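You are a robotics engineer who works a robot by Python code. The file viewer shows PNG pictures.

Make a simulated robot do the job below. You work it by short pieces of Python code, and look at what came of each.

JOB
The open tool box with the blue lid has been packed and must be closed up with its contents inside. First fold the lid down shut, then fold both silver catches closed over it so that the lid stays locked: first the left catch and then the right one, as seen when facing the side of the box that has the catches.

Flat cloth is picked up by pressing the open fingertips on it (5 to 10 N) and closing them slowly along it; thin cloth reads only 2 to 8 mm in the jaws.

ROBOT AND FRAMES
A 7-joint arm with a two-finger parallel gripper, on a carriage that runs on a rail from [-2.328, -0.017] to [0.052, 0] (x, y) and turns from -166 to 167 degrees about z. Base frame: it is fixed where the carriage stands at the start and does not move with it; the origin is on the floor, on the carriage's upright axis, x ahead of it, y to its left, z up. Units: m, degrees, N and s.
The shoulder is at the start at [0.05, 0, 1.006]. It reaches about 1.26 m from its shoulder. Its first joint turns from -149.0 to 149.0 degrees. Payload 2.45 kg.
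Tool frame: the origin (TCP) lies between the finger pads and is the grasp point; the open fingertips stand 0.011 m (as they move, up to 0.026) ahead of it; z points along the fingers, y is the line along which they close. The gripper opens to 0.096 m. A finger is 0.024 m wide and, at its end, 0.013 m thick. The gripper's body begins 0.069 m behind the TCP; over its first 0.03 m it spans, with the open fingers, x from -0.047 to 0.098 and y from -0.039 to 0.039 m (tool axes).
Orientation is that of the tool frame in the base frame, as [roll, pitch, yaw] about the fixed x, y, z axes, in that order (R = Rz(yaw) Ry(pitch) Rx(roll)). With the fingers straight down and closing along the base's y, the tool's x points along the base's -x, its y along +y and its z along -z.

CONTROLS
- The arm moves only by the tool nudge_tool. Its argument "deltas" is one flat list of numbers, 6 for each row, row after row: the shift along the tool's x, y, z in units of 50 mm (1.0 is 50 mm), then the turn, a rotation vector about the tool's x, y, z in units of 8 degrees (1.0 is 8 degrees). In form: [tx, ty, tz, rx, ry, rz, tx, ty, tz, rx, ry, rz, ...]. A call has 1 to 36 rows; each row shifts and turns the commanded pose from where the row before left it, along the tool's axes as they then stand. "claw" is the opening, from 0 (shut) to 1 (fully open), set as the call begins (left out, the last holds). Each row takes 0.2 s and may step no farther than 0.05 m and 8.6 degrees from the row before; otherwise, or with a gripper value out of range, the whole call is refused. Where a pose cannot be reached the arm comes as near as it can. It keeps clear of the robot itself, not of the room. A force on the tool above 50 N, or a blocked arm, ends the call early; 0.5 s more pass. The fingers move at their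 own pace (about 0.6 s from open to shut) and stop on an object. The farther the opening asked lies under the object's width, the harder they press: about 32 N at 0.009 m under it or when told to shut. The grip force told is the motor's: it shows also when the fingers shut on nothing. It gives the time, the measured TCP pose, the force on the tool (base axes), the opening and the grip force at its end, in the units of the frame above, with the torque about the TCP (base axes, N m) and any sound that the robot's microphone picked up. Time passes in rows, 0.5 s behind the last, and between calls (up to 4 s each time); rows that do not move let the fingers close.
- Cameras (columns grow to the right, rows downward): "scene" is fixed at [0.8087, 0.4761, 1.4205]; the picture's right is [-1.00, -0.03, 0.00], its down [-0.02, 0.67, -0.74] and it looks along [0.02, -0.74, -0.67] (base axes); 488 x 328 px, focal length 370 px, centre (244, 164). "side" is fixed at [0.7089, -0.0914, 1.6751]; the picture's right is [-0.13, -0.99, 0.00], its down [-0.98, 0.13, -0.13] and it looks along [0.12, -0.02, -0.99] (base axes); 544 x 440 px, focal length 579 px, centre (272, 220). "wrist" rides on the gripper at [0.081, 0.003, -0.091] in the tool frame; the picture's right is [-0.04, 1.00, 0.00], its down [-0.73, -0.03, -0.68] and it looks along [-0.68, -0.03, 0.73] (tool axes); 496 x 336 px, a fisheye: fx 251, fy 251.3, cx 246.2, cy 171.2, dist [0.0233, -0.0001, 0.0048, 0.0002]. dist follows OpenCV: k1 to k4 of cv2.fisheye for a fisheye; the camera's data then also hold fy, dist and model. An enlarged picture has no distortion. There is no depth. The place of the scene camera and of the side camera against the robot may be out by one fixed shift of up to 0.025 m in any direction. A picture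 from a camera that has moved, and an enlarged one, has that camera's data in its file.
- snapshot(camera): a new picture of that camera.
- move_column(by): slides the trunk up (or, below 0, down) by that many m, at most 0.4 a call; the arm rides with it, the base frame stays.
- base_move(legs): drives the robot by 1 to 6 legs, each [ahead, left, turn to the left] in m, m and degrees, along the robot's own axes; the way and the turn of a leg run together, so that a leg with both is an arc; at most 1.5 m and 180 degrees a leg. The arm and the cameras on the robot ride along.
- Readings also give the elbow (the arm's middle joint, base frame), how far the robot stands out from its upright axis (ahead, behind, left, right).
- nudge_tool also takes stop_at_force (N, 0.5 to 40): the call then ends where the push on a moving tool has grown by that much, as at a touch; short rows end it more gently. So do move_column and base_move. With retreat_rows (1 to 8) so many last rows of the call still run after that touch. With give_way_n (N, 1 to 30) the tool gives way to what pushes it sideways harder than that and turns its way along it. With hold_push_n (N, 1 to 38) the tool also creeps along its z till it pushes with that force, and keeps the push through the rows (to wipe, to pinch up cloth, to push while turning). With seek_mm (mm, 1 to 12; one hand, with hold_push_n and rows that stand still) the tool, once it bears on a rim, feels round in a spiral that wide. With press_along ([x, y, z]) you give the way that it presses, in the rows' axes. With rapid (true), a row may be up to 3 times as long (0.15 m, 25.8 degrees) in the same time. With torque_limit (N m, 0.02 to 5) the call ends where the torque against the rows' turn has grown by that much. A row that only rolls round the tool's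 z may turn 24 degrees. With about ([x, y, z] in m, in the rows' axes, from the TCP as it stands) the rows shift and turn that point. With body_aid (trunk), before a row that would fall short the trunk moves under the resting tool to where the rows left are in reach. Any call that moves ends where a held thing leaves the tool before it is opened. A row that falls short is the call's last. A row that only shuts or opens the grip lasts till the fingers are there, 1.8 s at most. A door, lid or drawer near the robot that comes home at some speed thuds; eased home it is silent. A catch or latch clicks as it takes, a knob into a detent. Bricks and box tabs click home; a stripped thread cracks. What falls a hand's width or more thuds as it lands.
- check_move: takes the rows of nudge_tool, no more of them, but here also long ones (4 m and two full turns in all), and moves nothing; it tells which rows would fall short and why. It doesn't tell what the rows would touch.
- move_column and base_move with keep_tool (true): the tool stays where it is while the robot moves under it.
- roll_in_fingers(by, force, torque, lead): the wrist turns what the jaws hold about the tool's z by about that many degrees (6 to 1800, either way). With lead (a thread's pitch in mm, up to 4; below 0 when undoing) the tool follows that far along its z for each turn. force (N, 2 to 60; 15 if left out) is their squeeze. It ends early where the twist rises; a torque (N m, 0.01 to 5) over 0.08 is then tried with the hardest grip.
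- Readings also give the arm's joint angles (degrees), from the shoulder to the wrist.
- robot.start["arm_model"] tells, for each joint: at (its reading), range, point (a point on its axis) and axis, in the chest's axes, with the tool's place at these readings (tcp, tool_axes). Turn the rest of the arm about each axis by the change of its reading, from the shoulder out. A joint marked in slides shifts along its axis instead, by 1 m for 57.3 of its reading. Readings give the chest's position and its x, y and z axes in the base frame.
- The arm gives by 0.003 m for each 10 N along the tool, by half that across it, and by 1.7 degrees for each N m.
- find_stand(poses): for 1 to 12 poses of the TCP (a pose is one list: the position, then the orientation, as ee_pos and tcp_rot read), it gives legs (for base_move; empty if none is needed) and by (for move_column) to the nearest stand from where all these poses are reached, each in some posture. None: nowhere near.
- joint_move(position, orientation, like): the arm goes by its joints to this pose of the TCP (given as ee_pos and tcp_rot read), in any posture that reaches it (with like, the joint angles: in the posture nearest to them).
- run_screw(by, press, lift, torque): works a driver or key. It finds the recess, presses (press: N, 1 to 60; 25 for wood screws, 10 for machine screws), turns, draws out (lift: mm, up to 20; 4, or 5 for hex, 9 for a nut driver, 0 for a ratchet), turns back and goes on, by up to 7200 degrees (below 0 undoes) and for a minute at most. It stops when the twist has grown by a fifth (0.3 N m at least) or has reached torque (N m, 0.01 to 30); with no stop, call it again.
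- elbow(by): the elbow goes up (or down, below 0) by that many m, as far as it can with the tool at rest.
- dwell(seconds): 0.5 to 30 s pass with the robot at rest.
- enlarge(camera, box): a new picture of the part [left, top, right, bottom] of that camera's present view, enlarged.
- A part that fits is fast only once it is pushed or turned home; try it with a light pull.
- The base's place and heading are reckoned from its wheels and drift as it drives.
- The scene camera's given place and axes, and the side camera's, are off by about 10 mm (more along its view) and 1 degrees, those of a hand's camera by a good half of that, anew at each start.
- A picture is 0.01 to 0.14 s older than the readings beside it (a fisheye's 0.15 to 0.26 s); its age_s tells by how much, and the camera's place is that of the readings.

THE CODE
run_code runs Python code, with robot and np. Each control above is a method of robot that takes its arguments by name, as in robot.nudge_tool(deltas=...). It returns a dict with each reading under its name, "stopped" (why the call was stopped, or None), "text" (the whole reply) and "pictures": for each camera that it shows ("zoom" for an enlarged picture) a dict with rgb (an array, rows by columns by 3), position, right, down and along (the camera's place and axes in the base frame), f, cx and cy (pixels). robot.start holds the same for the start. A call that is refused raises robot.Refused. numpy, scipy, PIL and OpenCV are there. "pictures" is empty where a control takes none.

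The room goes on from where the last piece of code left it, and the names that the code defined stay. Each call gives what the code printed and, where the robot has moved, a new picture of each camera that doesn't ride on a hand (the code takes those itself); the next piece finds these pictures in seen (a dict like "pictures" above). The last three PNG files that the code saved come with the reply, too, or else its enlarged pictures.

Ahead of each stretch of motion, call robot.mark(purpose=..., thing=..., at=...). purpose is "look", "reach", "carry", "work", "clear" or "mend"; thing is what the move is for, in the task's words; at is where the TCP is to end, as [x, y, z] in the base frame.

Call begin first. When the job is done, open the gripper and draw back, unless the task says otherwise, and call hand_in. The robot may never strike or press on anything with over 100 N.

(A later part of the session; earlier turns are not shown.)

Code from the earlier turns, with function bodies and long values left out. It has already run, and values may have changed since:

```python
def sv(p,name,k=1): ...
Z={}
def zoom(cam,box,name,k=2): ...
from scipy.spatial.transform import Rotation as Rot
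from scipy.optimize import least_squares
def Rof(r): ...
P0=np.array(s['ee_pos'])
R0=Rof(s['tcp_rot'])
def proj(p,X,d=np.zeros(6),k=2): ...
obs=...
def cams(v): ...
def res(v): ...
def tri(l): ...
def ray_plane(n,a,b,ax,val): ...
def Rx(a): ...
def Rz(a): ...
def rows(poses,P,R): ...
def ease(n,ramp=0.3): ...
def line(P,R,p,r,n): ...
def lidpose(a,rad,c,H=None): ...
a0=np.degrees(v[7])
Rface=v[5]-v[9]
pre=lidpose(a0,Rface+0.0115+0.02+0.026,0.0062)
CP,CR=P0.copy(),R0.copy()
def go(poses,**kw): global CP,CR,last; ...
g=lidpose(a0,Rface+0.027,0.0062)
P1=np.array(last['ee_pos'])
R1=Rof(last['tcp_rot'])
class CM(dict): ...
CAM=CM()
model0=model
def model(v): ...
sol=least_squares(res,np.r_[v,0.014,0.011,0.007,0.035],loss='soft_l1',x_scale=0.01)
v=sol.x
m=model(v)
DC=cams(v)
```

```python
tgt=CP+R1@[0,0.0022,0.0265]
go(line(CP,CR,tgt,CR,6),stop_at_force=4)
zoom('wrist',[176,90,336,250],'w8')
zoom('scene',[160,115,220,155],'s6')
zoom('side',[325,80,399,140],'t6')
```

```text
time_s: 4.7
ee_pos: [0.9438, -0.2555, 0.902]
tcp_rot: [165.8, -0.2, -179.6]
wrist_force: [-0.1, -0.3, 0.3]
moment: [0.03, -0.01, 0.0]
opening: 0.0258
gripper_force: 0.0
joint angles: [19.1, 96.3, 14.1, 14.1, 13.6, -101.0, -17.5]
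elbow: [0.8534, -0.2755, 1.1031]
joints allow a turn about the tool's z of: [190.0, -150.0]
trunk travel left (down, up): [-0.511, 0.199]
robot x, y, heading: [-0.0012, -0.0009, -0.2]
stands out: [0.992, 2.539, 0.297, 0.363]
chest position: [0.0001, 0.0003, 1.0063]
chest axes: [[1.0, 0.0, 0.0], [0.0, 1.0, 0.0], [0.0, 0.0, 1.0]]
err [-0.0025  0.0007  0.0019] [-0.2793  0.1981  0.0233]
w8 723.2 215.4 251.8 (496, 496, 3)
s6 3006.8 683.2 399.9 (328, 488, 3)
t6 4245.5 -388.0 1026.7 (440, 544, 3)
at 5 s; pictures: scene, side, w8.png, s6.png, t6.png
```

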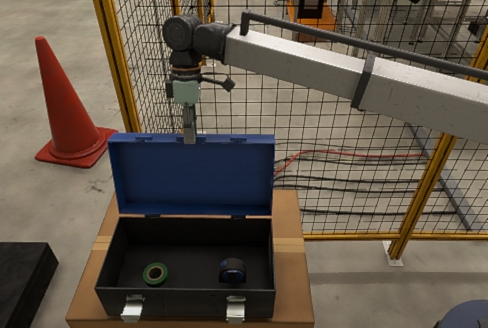

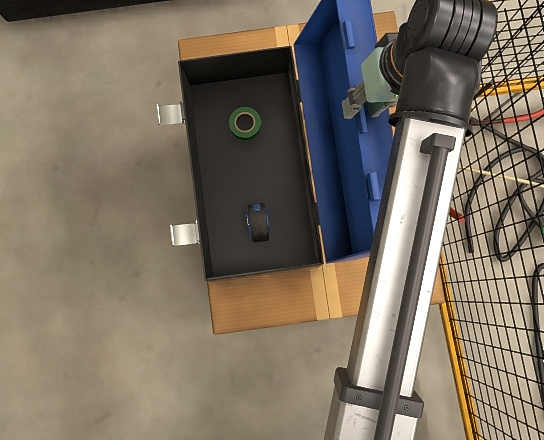

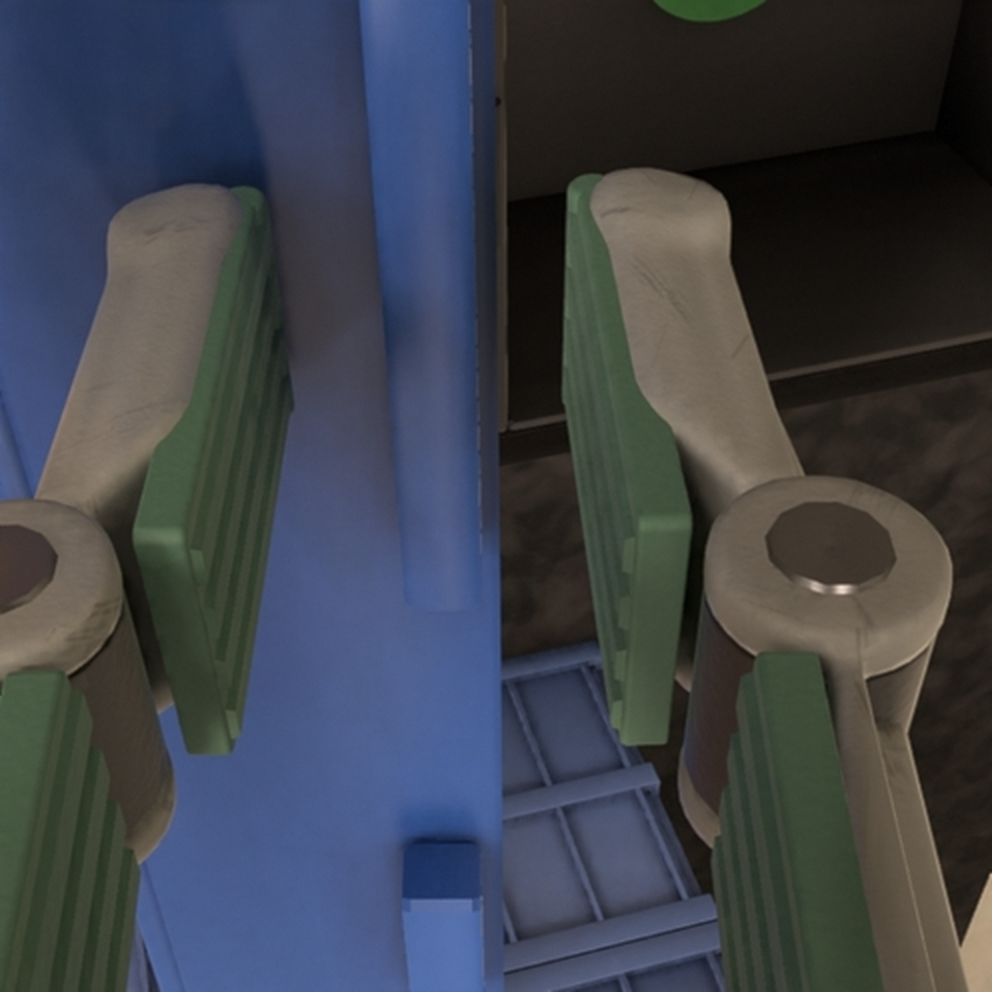

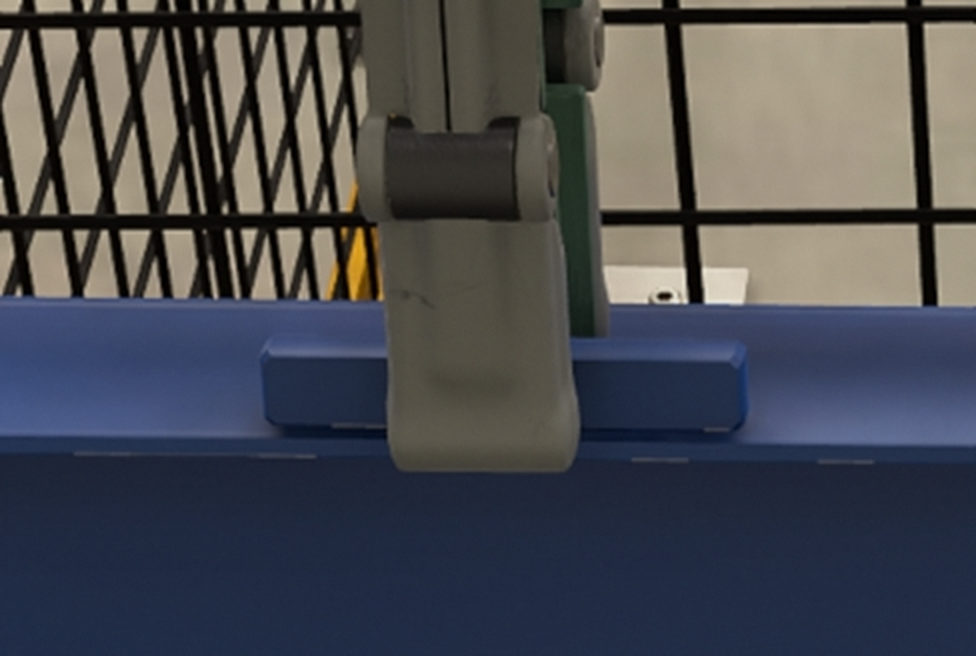

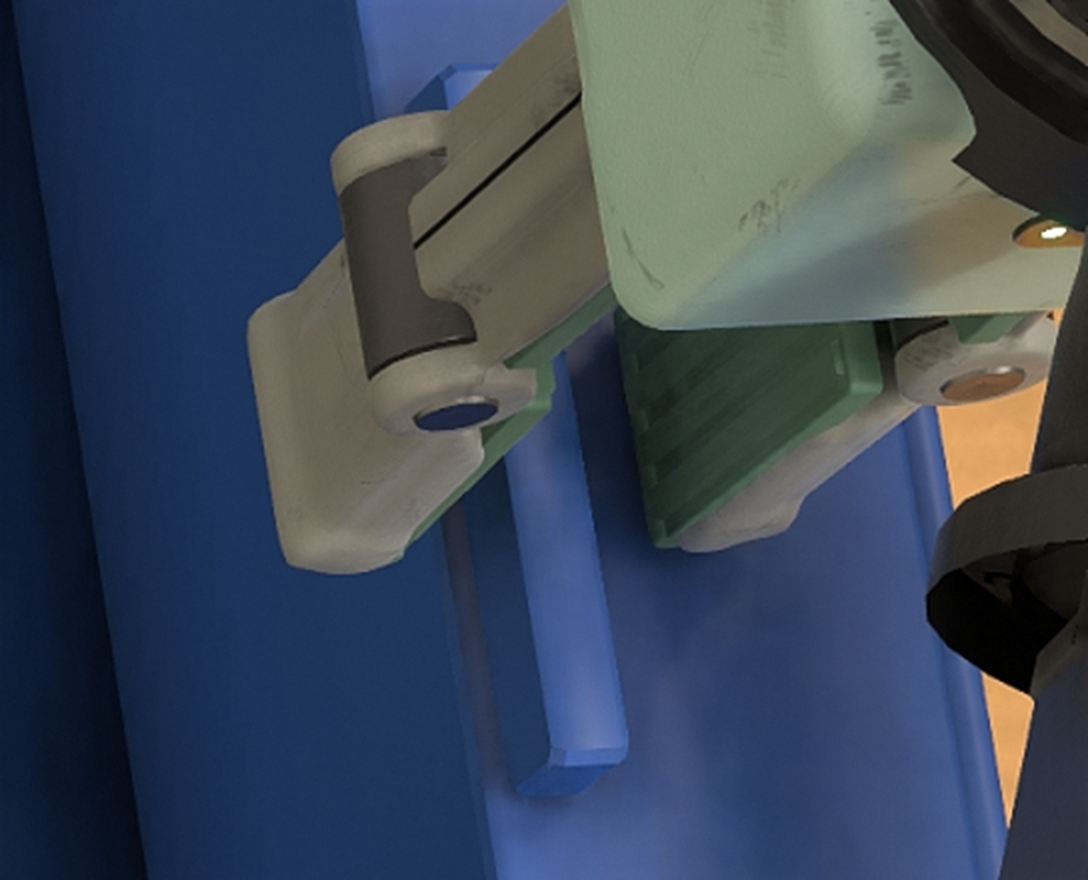

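```python
t=CP+CR@[0,0,0.0015]
go([(t,CR)]*3,claw=0.0)
zoom('wrist',[176,90,336,250],'w9')
zoom('side',[325,80,399,140],'t7')
yaw=np.degrees(v[3]);Rb=Rz(yaw);org=v[:3].copy();Hm=org+Rb@[v[4]/2,v[9],v[10]];a0=np.degrees(v[7])
print(Hm,a0, Rx(-a0)@Rb.T@(np.array(last['ee_pos'])-Hm), v[5]-v[9])
```

```text
time_s: 5.4
ee_pos: [0.9443, -0.2563, 0.9004]
tcp_rot: [165.3, -0.1, -179.5]
wrist_force: [0.6, -0.9, -0.6]
mean force: [0.17, 0.29, 2.45]
moment: [0.04, 0.0, 0.01]
opening: 0.0082
gripper_force: 32.4
joint angles: [19.2, 96.2, 14.1, 14.1, 14.0, -101.0, -17.5]
elbow: [0.851, -0.2792, 1.0978]
joints allow a turn about the tool's z of: [190.0, -150.0]
trunk travel left (down, up): [-0.511, 0.199]
robot x, y, heading: [-0.0012, -0.0009, -0.2]
stands out: [0.992, 2.539, 0.297, 0.365]
chest position: [-0.0002, 0.0004, 1.0063]
chest axes: [[1.0, -0.0001, 0.0003], [0.0001, 1.0, -0.0001], [-0.0003, 0.0001, 1.0]]
err [-0.002  -0.0005  0.0018] [0.2213 0.1017 0.1226]
w9 723.2 215.4 251.8 (496, 496, 3)
t7 4245.5 -388.0 1026.7 (440, 544, 3)
[ 0.9454 -0.1885  0.6697] 104.67270991063624 [-0.0017  0.2403  0.0072] 0.2107155311573005
at 6 s; pictures: scene, side, w9.png, t7.png
```

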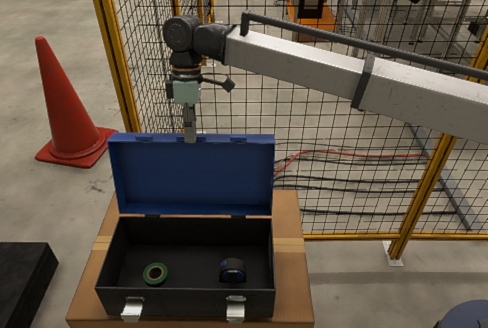

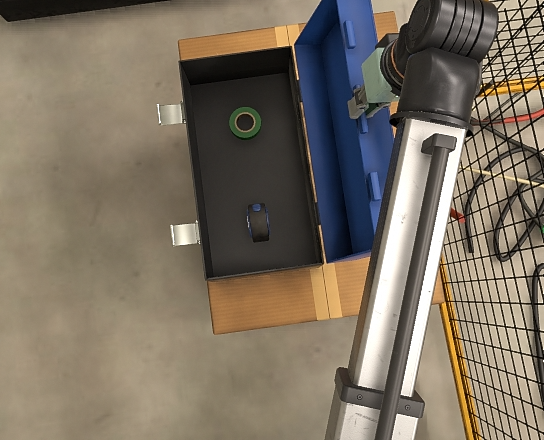

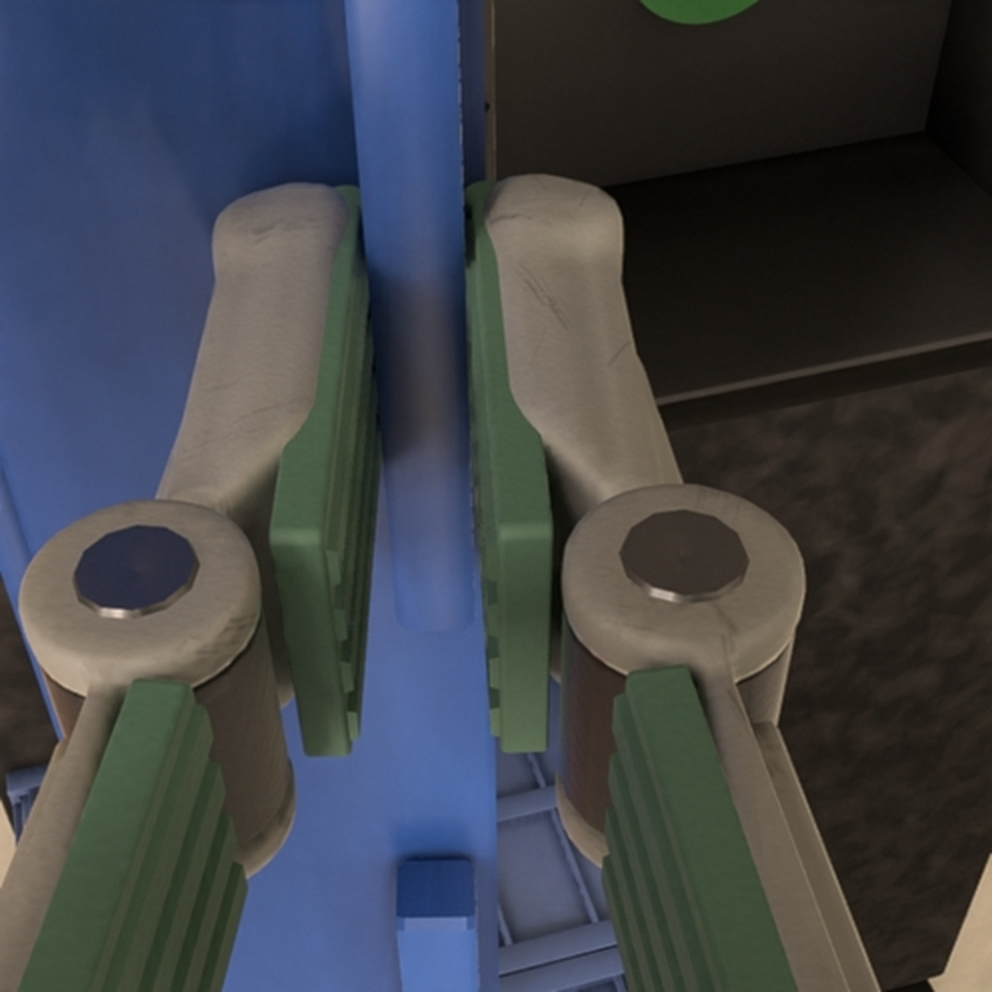

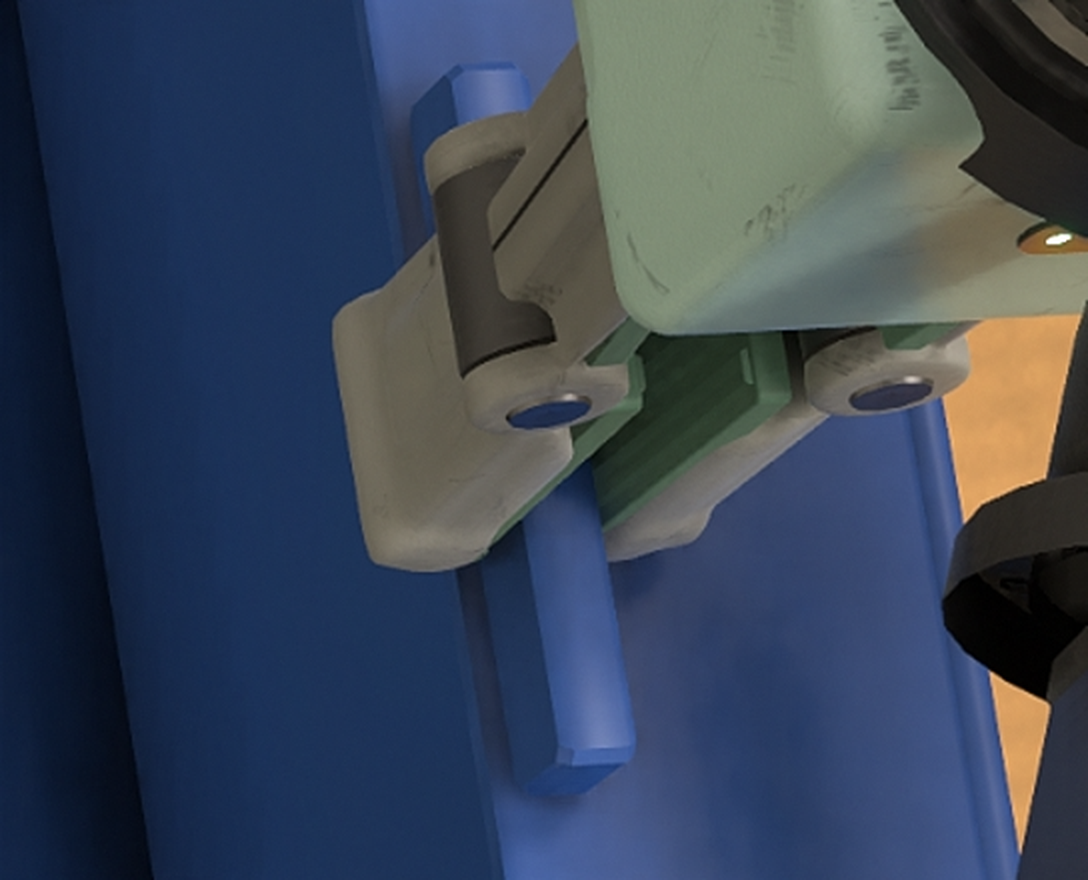

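```python
def sync():
    global CP,CR
    CP,CR=np.array(last['ee_pos']),Rof(last['tcp_rot'])
def arc(P,R,H,das):
    return [(H+(Q:=Rb@Rx(d)@Rb.T)@(P-H),Q@R) for d in das]
sync();Pg,Rg=CP.copy(),CR.copy()
end=arc(Pg,Rg,Hm,[-a0])[0]
robot.mark(purpose='work',thing='blue lid',at=end[0].tolist())
ps=arc(Pg,Rg,Hm,-98*ease(26,0.25))
print(robot.check_move(deltas=rows(ps,CP,CR))['text'])
go(ps)
zoom('wrist',[146,60,366,280],'w10')
zoom('scene',[85,190,295,328],'s10')
zoom('side',[130,30,430,290],'t10')
```

```text
every row is in reach
time_s: 11.1
ee_pos: [0.9446, 0.0462, 0.7024]
tcp_rot: [-96.3, 0.1, -179.8]
wrist_force: [0.1, -6.7, -3.5]
moment: [-0.07, 0.04, 0.08]
opening: 0.0082
gripper_force: 32.0
joint angles: [-16.4, 73.2, 14.7, 14.7, -79.1, -103.5, 19.1]
elbow: [0.8492, 0.2357, 0.7536]
joints allow a turn about the tool's z of: [150.0, -190.0]
trunk travel left (down, up): [-0.511, 0.199]
robot x, y, heading: [-0.0012, -0.0009, -0.2]
stands out: [0.991, 2.539, 0.304, 0.219]
chest position: [0.0003, 0.0001, 1.0063]
chest axes: [[1.0, -0.0001, -0.0002], [0.0001, 1.0, 0.0003], [0.0002, -0.0003, 1.0]]
err [ 0.0029 -0.0032 -0.0024] [-0.3994 -0.1085 -0.1778]
w10 491.6 222.9 250.9 (496, 496, 3)
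s10 859.1 369.5 -53.1 (328, 488, 3)
t10 979.7 258.5 321.5 (440, 544, 3)
at 11 s; pictures: scene, side, w10.png, s10.png, t10.png
```

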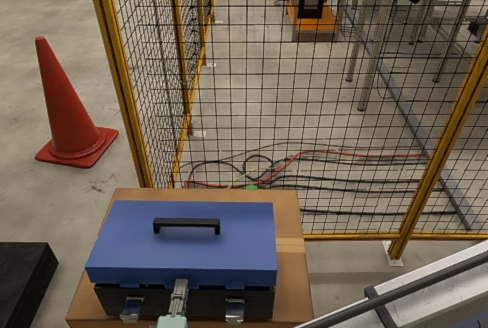

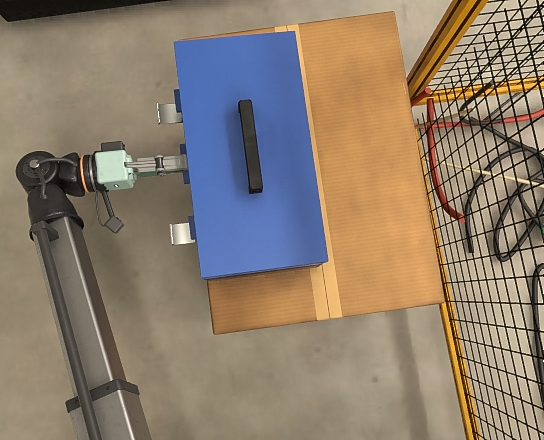

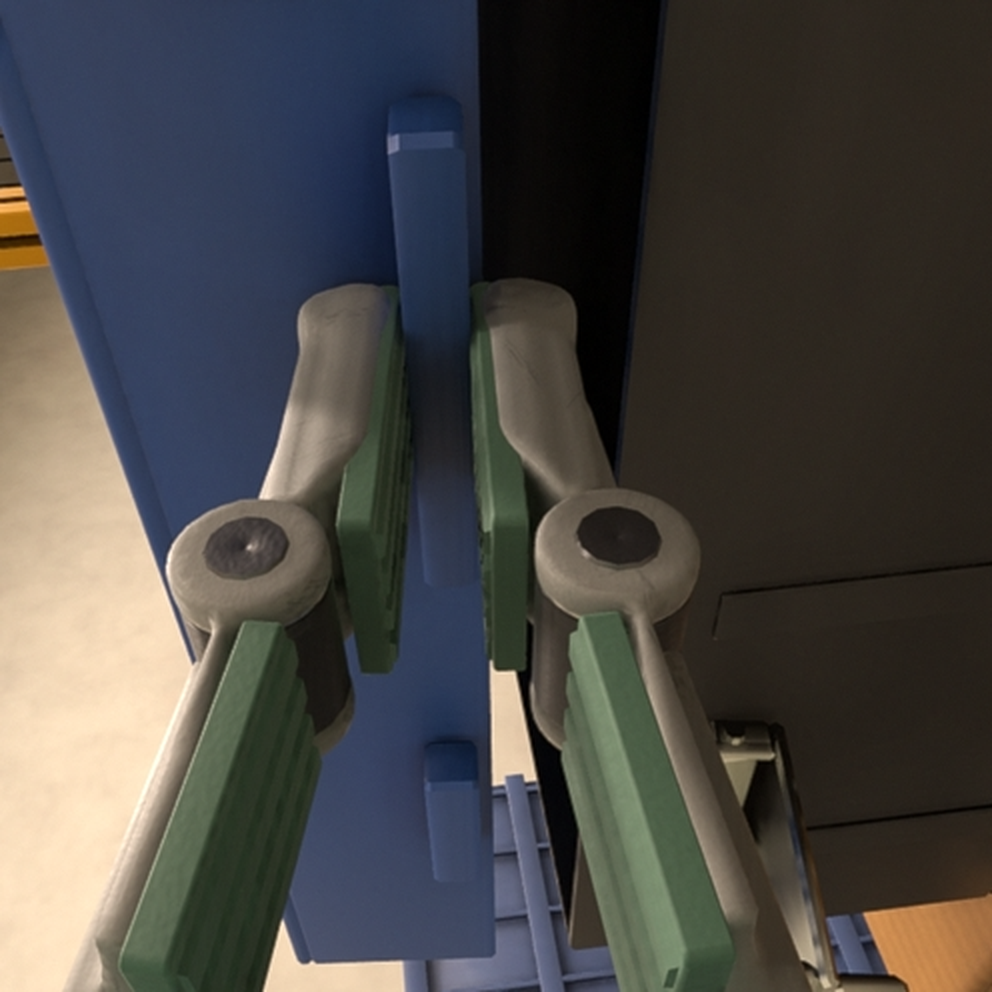

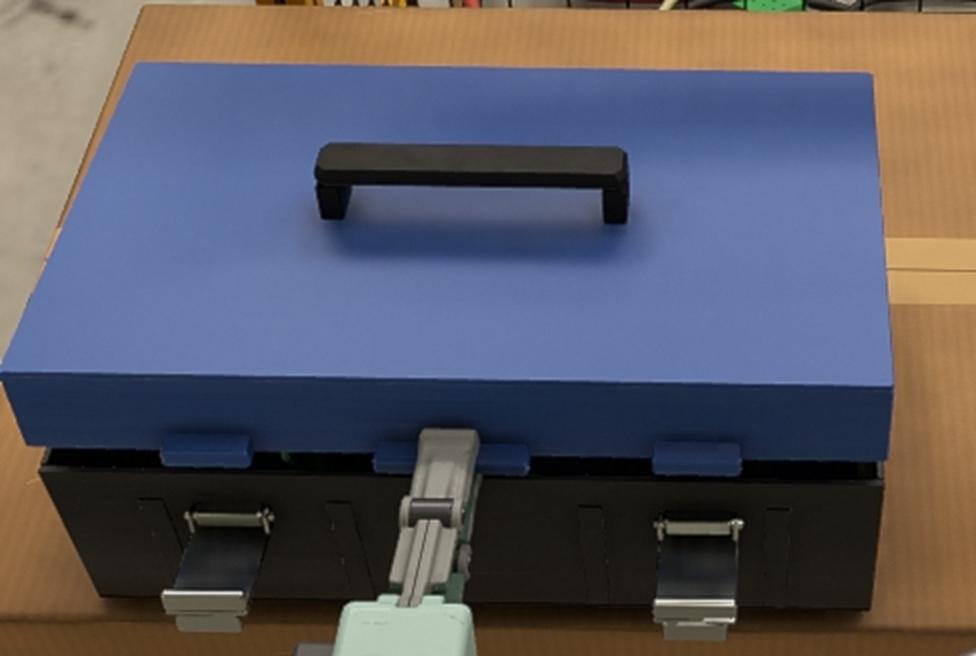

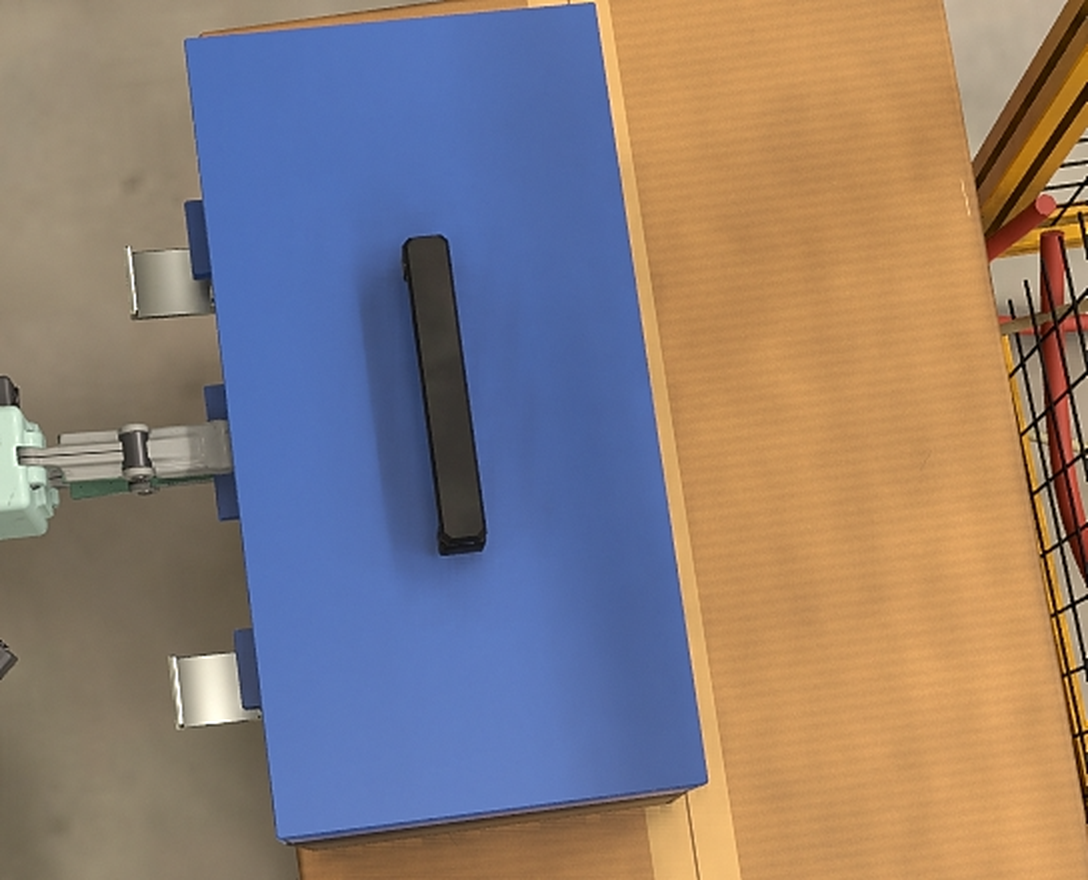

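```python
sync()
e=ease(7)
ps=[(p+np.array([0,-0.0012,0])*t,r) for (p,r),t in zip(arc(CP,CR,Hm,-6.8*e),e)]
go(ps,stop_at_force=7)
zoom('wrist',[146,60,366,280],'w11')
zoom('scene',[85,190,295,328],'s11')
zoom('wrist',[250,190,390,330],'w12')
```

```text
time_s: 13.1
ee_pos: [0.944, 0.0492, 0.6803]
tcp_rot: [-90.4, 0.1, -179.8]
wrist_force: [0.1, -2.9, 2.0]
moment: [-0.03, 0.12, 0.04]
opening: 0.0082
gripper_force: 31.6
joint angles: [-16.5, 70.8, 15.1, 15.1, -84.2, -105.2, 20.1]
elbow: [0.8534, 0.2374, 0.7181]
joints allow a turn about the tool's z of: [150.0, -190.0]
trunk travel left (down, up): [-0.512, 0.198]
robot x, y, heading: [-0.0012, -0.0009, -0.2]
stands out: [0.991, 2.539, 0.303, 0.218]
chest position: [-0.0, 0.0002, 1.0062]
chest axes: [[1.0, 0.0001, 0.0001], [-0.0001, 1.0, 0.0002], [-0.0001, -0.0002, 1.0]]
heard: thud
stopped in row 7: the force on the tool changed by as much as was asked; the commanded pose now lies on the row's line, as far along as the tool got
err [-0.0006  0.002   0.0059] [ 0.8998  0.0356 -0.012 ]
w11 491.6 222.9 250.9 (496, 496, 3)
s11 859.1 369.5 -53.1 (328, 488, 3)
w12 663.0 -4.6 -49.9 (496, 496, 3)
at 13 s; pictures: scene, side, w11.png, s11.png, w12.png
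```

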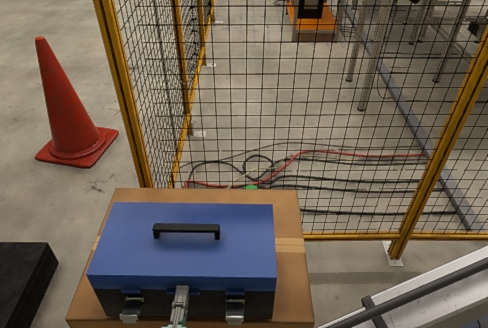

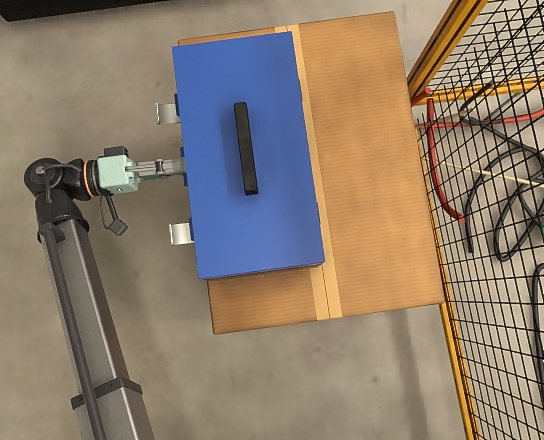

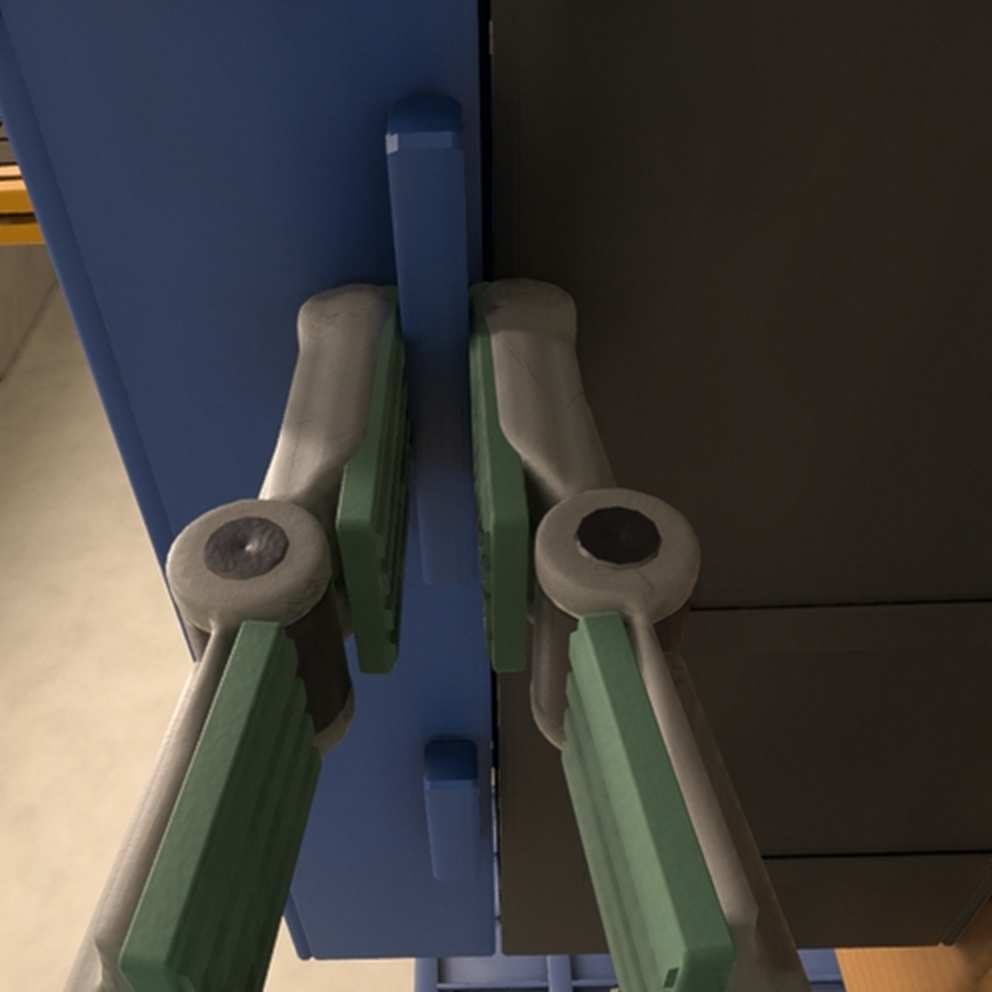

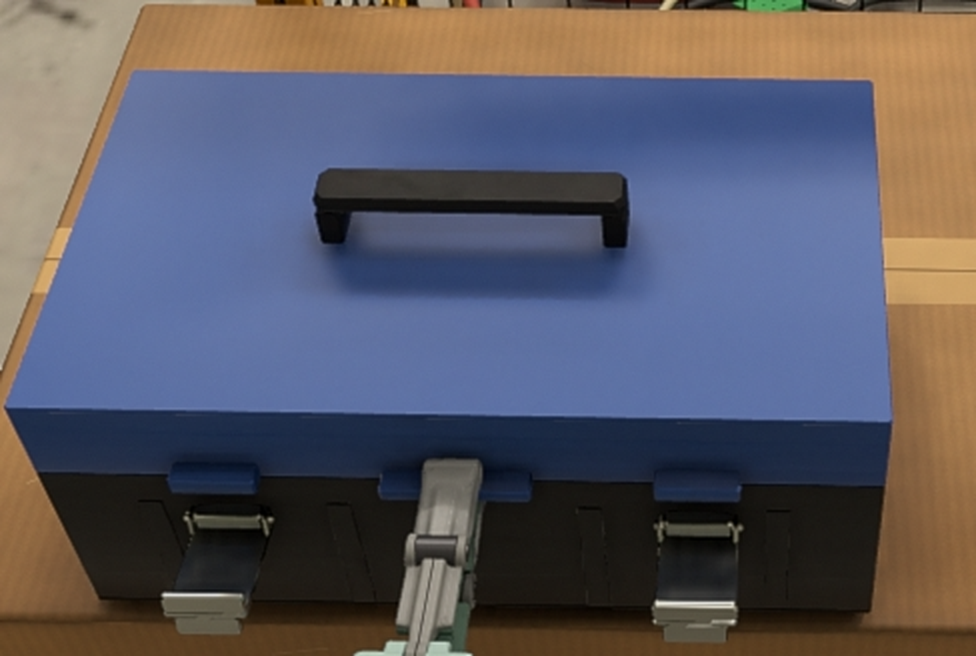

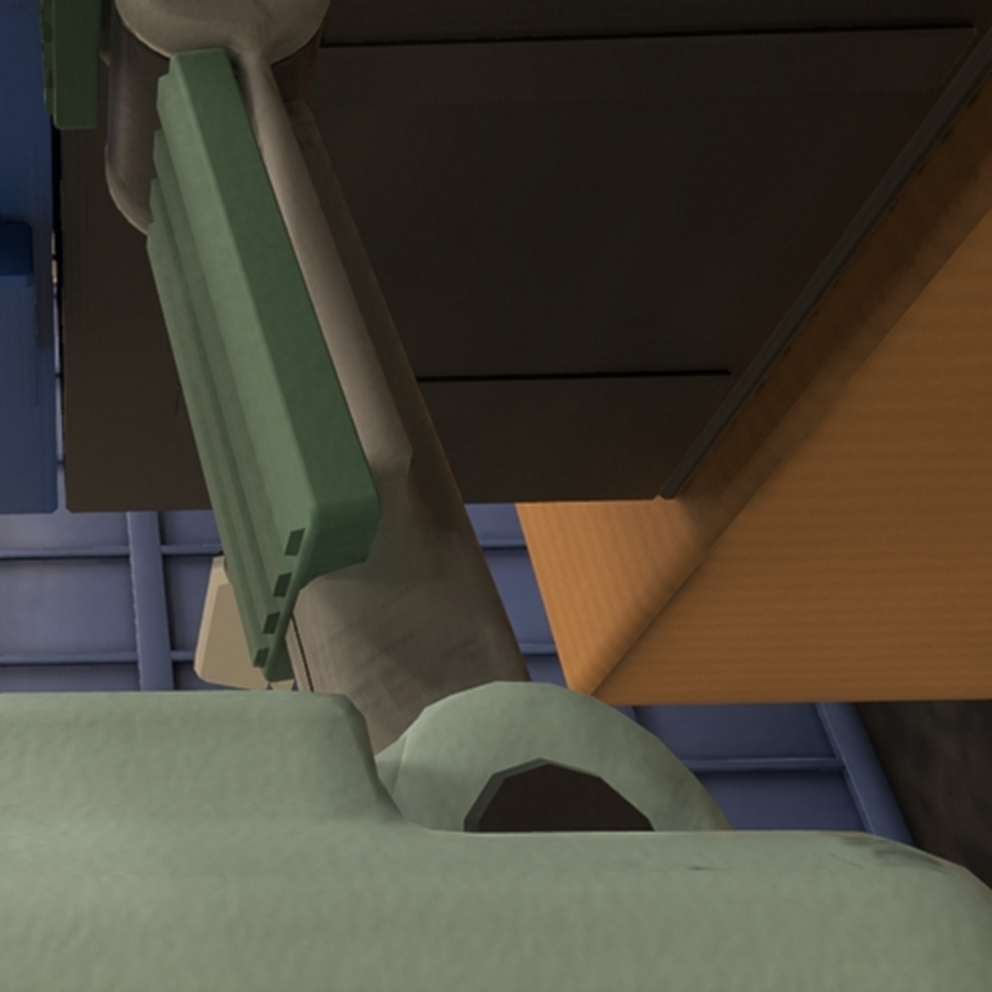

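```python
P2=np.array(last['ee_pos']);R2=Rof(last['tcp_rot'])
zoom('scene',[115,278,190,328],'s13')
zoom('side',[120,90,244,190],'t13')
zoom('side',[150,205,224,265],'t14')
px,py,pz,fw=v[23:27]
pin=lambda P,R,op,sx,sy:P+R@[sx*px,sy*(py-.048+op/2),pz+0.0145]
for n in ('s13','t13'): print(n,proj(Z[n],pin(P2,R2,.0082,1,-1),DC[CAM[n]]),proj(Z[n],pin(P2,R2,.0082,1,1),DC[CAM[n]]))
for nm,l in {'R pin far':[('sR',318,253),('tR',676,231)],'R pin near':[('sR',600,257),('tR',716,571)],'L pin far':[('sL',305,265),('tL',611,233)],'L pin near':[('sL',587,268),('tL',651,553)],
 'R hook near':[('sR',580,507),('tR',344,594),('w2',502,520)],'L hook near':[('sL',494,513),('tL',283,560)],'R plate tip':[('sR',582,566),('tR',327,606),('w2',495,488)],'L plate tip':[('sL',503,573),('tL',271,594)],'R tab':[('sR',550,626),('w2',458,471)]}.items():
    X,_=tri(l);print(nm,X,{n:np.round(proj(Z[n],X,DC[CAM[n]])) for n in ('s13','t13','w10')})
```

```text
s13 2405.5 839.4 -739.1 (328, 488, 3)
t13 2539.8 666.8 571.0 (440, 544, 3)
t14 4245.5 895.3 110.0 (440, 544, 3)
s13 [922.6906 334.0442] [943.7212 442.544 ]
t13 [372.2953 742.2624] [404.7696 777.708 ]
R pin far [0.8523 0.0275 0.6427] {'s13': array([1450.,  278.]), 't13': array([ 667., 1150.]), 'w10': array([1186., -757.])}
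R pin near [0.81   0.0273 0.643 ] {'s13': array([1698.,  281.]), 't13': array([ 691., 1354.]), 'w10': array([ 1697., -2513.])}
L pin far [1.0779 0.0296 0.6419] {'s13': array([138., 262.]), 't13': array([540.,  97.]), 'w10': array([716., 857.])}
L pin near [1.0355 0.029  0.642 ] {'s13': array([385., 265.]), 't13': array([564., 290.]), 'w10': array([747., 750.])}
R hook near [0.8122 0.0707 0.6521] {'s13': array([1679.,  500.]), 't13': array([ 469., 1366.]), 'w10': array([  6133., -10393.])}
L hook near [1.037 0.073 0.653] {'s13': array([303., 480.]), 't13': array([344., 294.]), 'w10': array([768., 996.])}
R plate tip [0.8118 0.0745 0.6416] {'s13': array([1681.,  554.]), 't13': array([ 461., 1376.]), 'w10': array([ 11063., -15610.])}
L plate tip [1.0366 0.0768 0.6425] {'s13': array([312., 533.]), 't13': array([337., 313.]), 'w10': array([ 841., 1011.])}
R tab [0.8164 0.0763 0.6274] {'s13': array([1653.,  605.]), 't13': array([ 462., 1361.]), 'w10': array([ 9398., -9841.])}
at 13 s; pictures: s13.png, t13.png, t14.png
```

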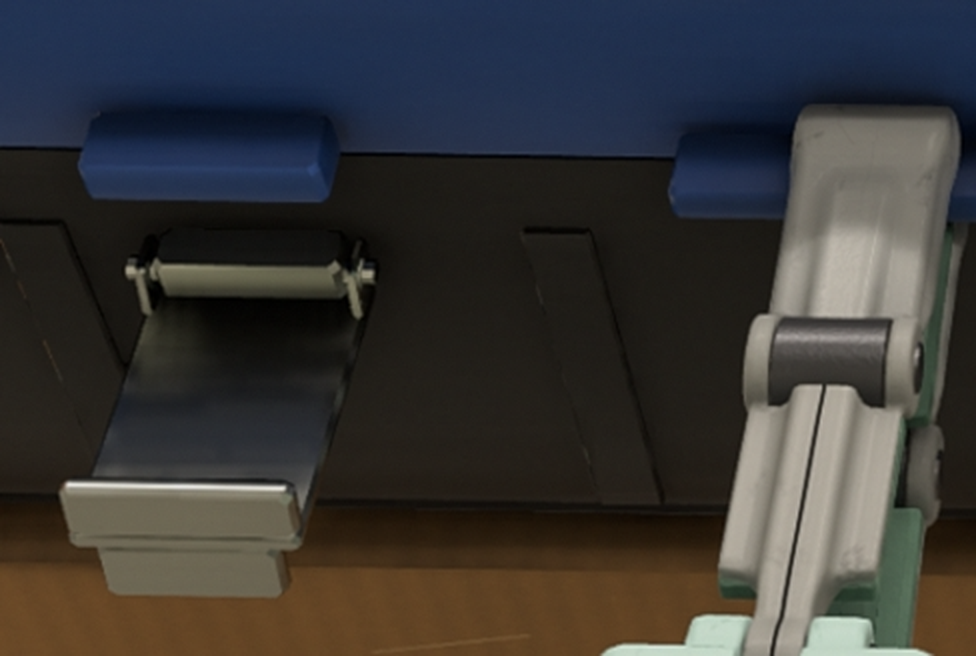

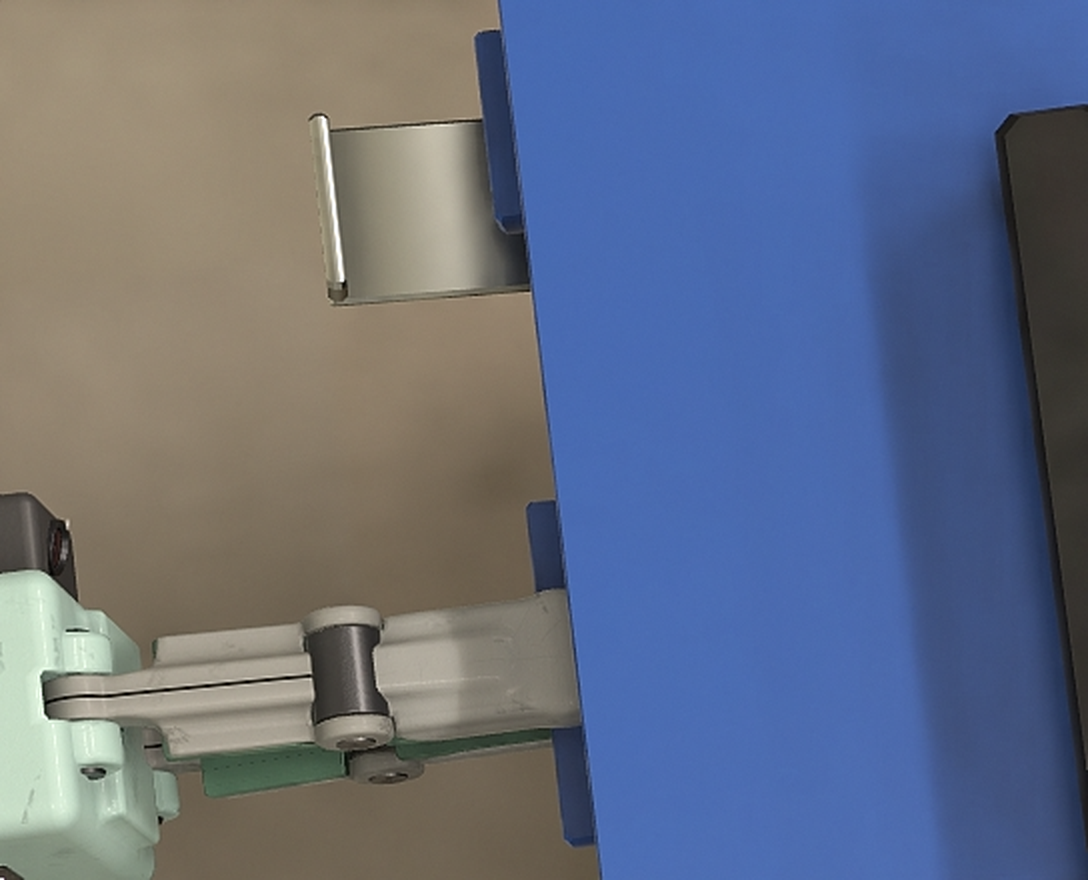

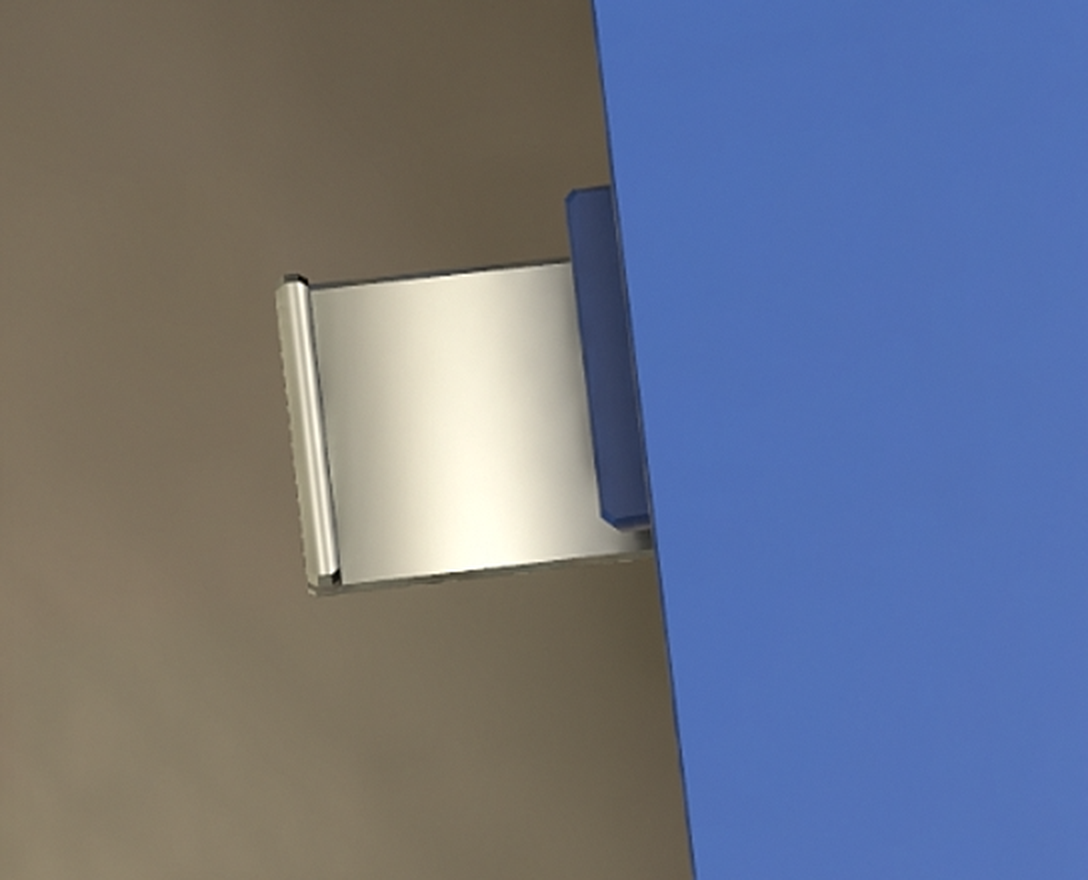

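```python
RC=Rz(20)@Rx(-90+12)@R0
Qt=np.array([0.010,-0.012,0.0255])   # leading upper edge of the shut fingertips, tool frame
pivL=np.array([1.0585,0.0275,0.6447]);pivR=np.array([0.833,0.0258,0.6455])
def qpose(piv,y,z,dx=-0.007): return piv+[dx,y,z]-RC@Qt,RC
def bez(pts,R,r,n,ramp=0.3):
    from math import comb
    pts=np.array(pts);k=len(pts)-1;tt=np.linspace(0,1,400)
    c=sum(comb(k,i)*((1-tt)**(k-i)*tt**i)[:,None]*pts[i] for i in range(k+1))
    L=np.r_[0,np.cumsum(np.linalg.norm(np.diff(c,axis=0),axis=1))];L/=L[-1]
    rv=Rot.from_matrix(R.T@r).as_rotvec()
    return [(np.array([np.interp(t,L,c[:,j]) for j in range(3)]),R@Rot.from_rotvec(rv*t).as_matrix()) for t in ease(n,ramp)]
FP=np.array([[x,y*h,z] for x in np.linspace(-.013,.013,5) for y in (-1,0,1) for z,h in ((.026,.013),(.015,.013),(.005,.013),(-.01,.015),(-.02,.022),(-.04,.025),(-.07,.04))])
def clear(poses,piv):
    lo=piv+[-.021,0,-.017];hi=piv+[.021,.051,.012]
    return [round(float(np.linalg.norm(np.maximum(0,np.maximum(lo-(W:=p+FP@r.T),W-hi)),axis=1).min()),4) for p,r in poses]
sync()
back=CP+np.array([0,0.022,0])
under=qpose(pivL,0.035,-0.029)
path=bez([back,back+[0.005,0.025,-0.05],under[0]+[-0.08,0.006,-0.012],under[0]],CR,RC,10)
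print(under[0],clear(path,pivL),clear(path,pivR))
ck=robot.check_move(deltas=rows([(back,CR)]+path,CP,CR))['text'];print(ck)
if ck.startswith('every') and min(clear(path,pivL))>0.006:
    robot.mark(purpose='clear',thing='blue lid',at=back.tolist())
    go([(CP,CR)]+line(CP,CR,back,CR,3),claw=0.22)
    zoom('wrist',[146,60,366,280],'w15')
    if not last['stopped']:
        sync()
        robot.mark(purpose='reach',thing='left silver catch',at=under[0].tolist())
        go(bez([CP,back+[0.005,0.025,-0.05],under[0]+[-0.08,0.006,-0.012],under[0]],CR,RC,10),claw=0.0)
        zoom('wrist',[126,60,346,280],'w16')
        zoom('side',[110,70,234,170],'t16')
```

```text
[1.0515 0.0917 0.6093] [0.0798, 0.0768, 0.0704, 0.0597, 0.0439, 0.026, 0.0127, 0.0105, 0.0078, 0.007] [0.0777, 0.0798, 0.0852, 0.0954, 0.1103, 0.1279, 0.146, 0.1624, 0.1741, 0.1779]
every row is in reach
time_s: 14.9
ee_pos: [0.9441, 0.0721, 0.681]
tcp_rot: [-90.4, 0.1, -179.8]
wrist_force: [0.1, 0.0, 0.1]
moment: [0.0, 0.01, -0.01]
opening: 0.0211
gripper_force: 0.0
joint angles: [-17.9, 71.0, 15.2, 15.2, -83.7, -106.5, 20.1]
elbow: [0.8498, 0.2607, 0.7162]
joints allow a turn about the tool's z of: [150.0, -190.0]
trunk travel left (down, up): [-0.512, 0.198]
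robot x, y, heading: [-0.0012, -0.0009, -0.2]
stands out: [0.99, 2.539, 0.326, 0.219]
chest position: [0.0001, 0.0003, 1.0063]
chest axes: [[1.0, 0.0, 0.0], [0.0, 1.0, 0.0], [0.0, 0.0, 1.0]]
err [0.0001 0.0009 0.0007] [0. 0. 0.]
w15 491.6 222.9 250.9 (496, 496, 3)
time_s: 17.3
ee_pos: [1.0499, 0.0915, 0.6096]
tcp_rot: [-101.9, -0.2, -159.9]
wrist_force: [0.2, -0.7, -0.4]
moment: [-0.01, 0.02, -0.03]
opening: 0.0
gripper_force: 26.1
joint angles: [-17.4, 70.1, 16.5, 16.5, -79.6, -83.5, 19.0]
elbow: [0.8889, 0.2615, 0.6882]
joints allow a turn about the tool's z of: [150.0, -190.0]
trunk travel left (down, up): [-0.512, 0.198]
robot x, y, heading: [-0.0012, -0.0009, -0.2]
stands out: [1.071, 2.539, 0.342, 0.218]
chest position: [0.0001, 0.0003, 1.0063]
chest axes: [[1.0, 0.0, 0.0], [0.0, 1.0, 0.0], [0.0, 0.0, 1.0]]
err [-0.0016 -0.0002  0.0003] [-0.1625  0.1536  0.1002]
w16 491.1 273.8 250.9 (496, 496, 3)
t16 2539.8 710.7 658.7 (440, 544, 3)
at 17 s; pictures: scene, side, w15.png, w16.png, t16.png
```

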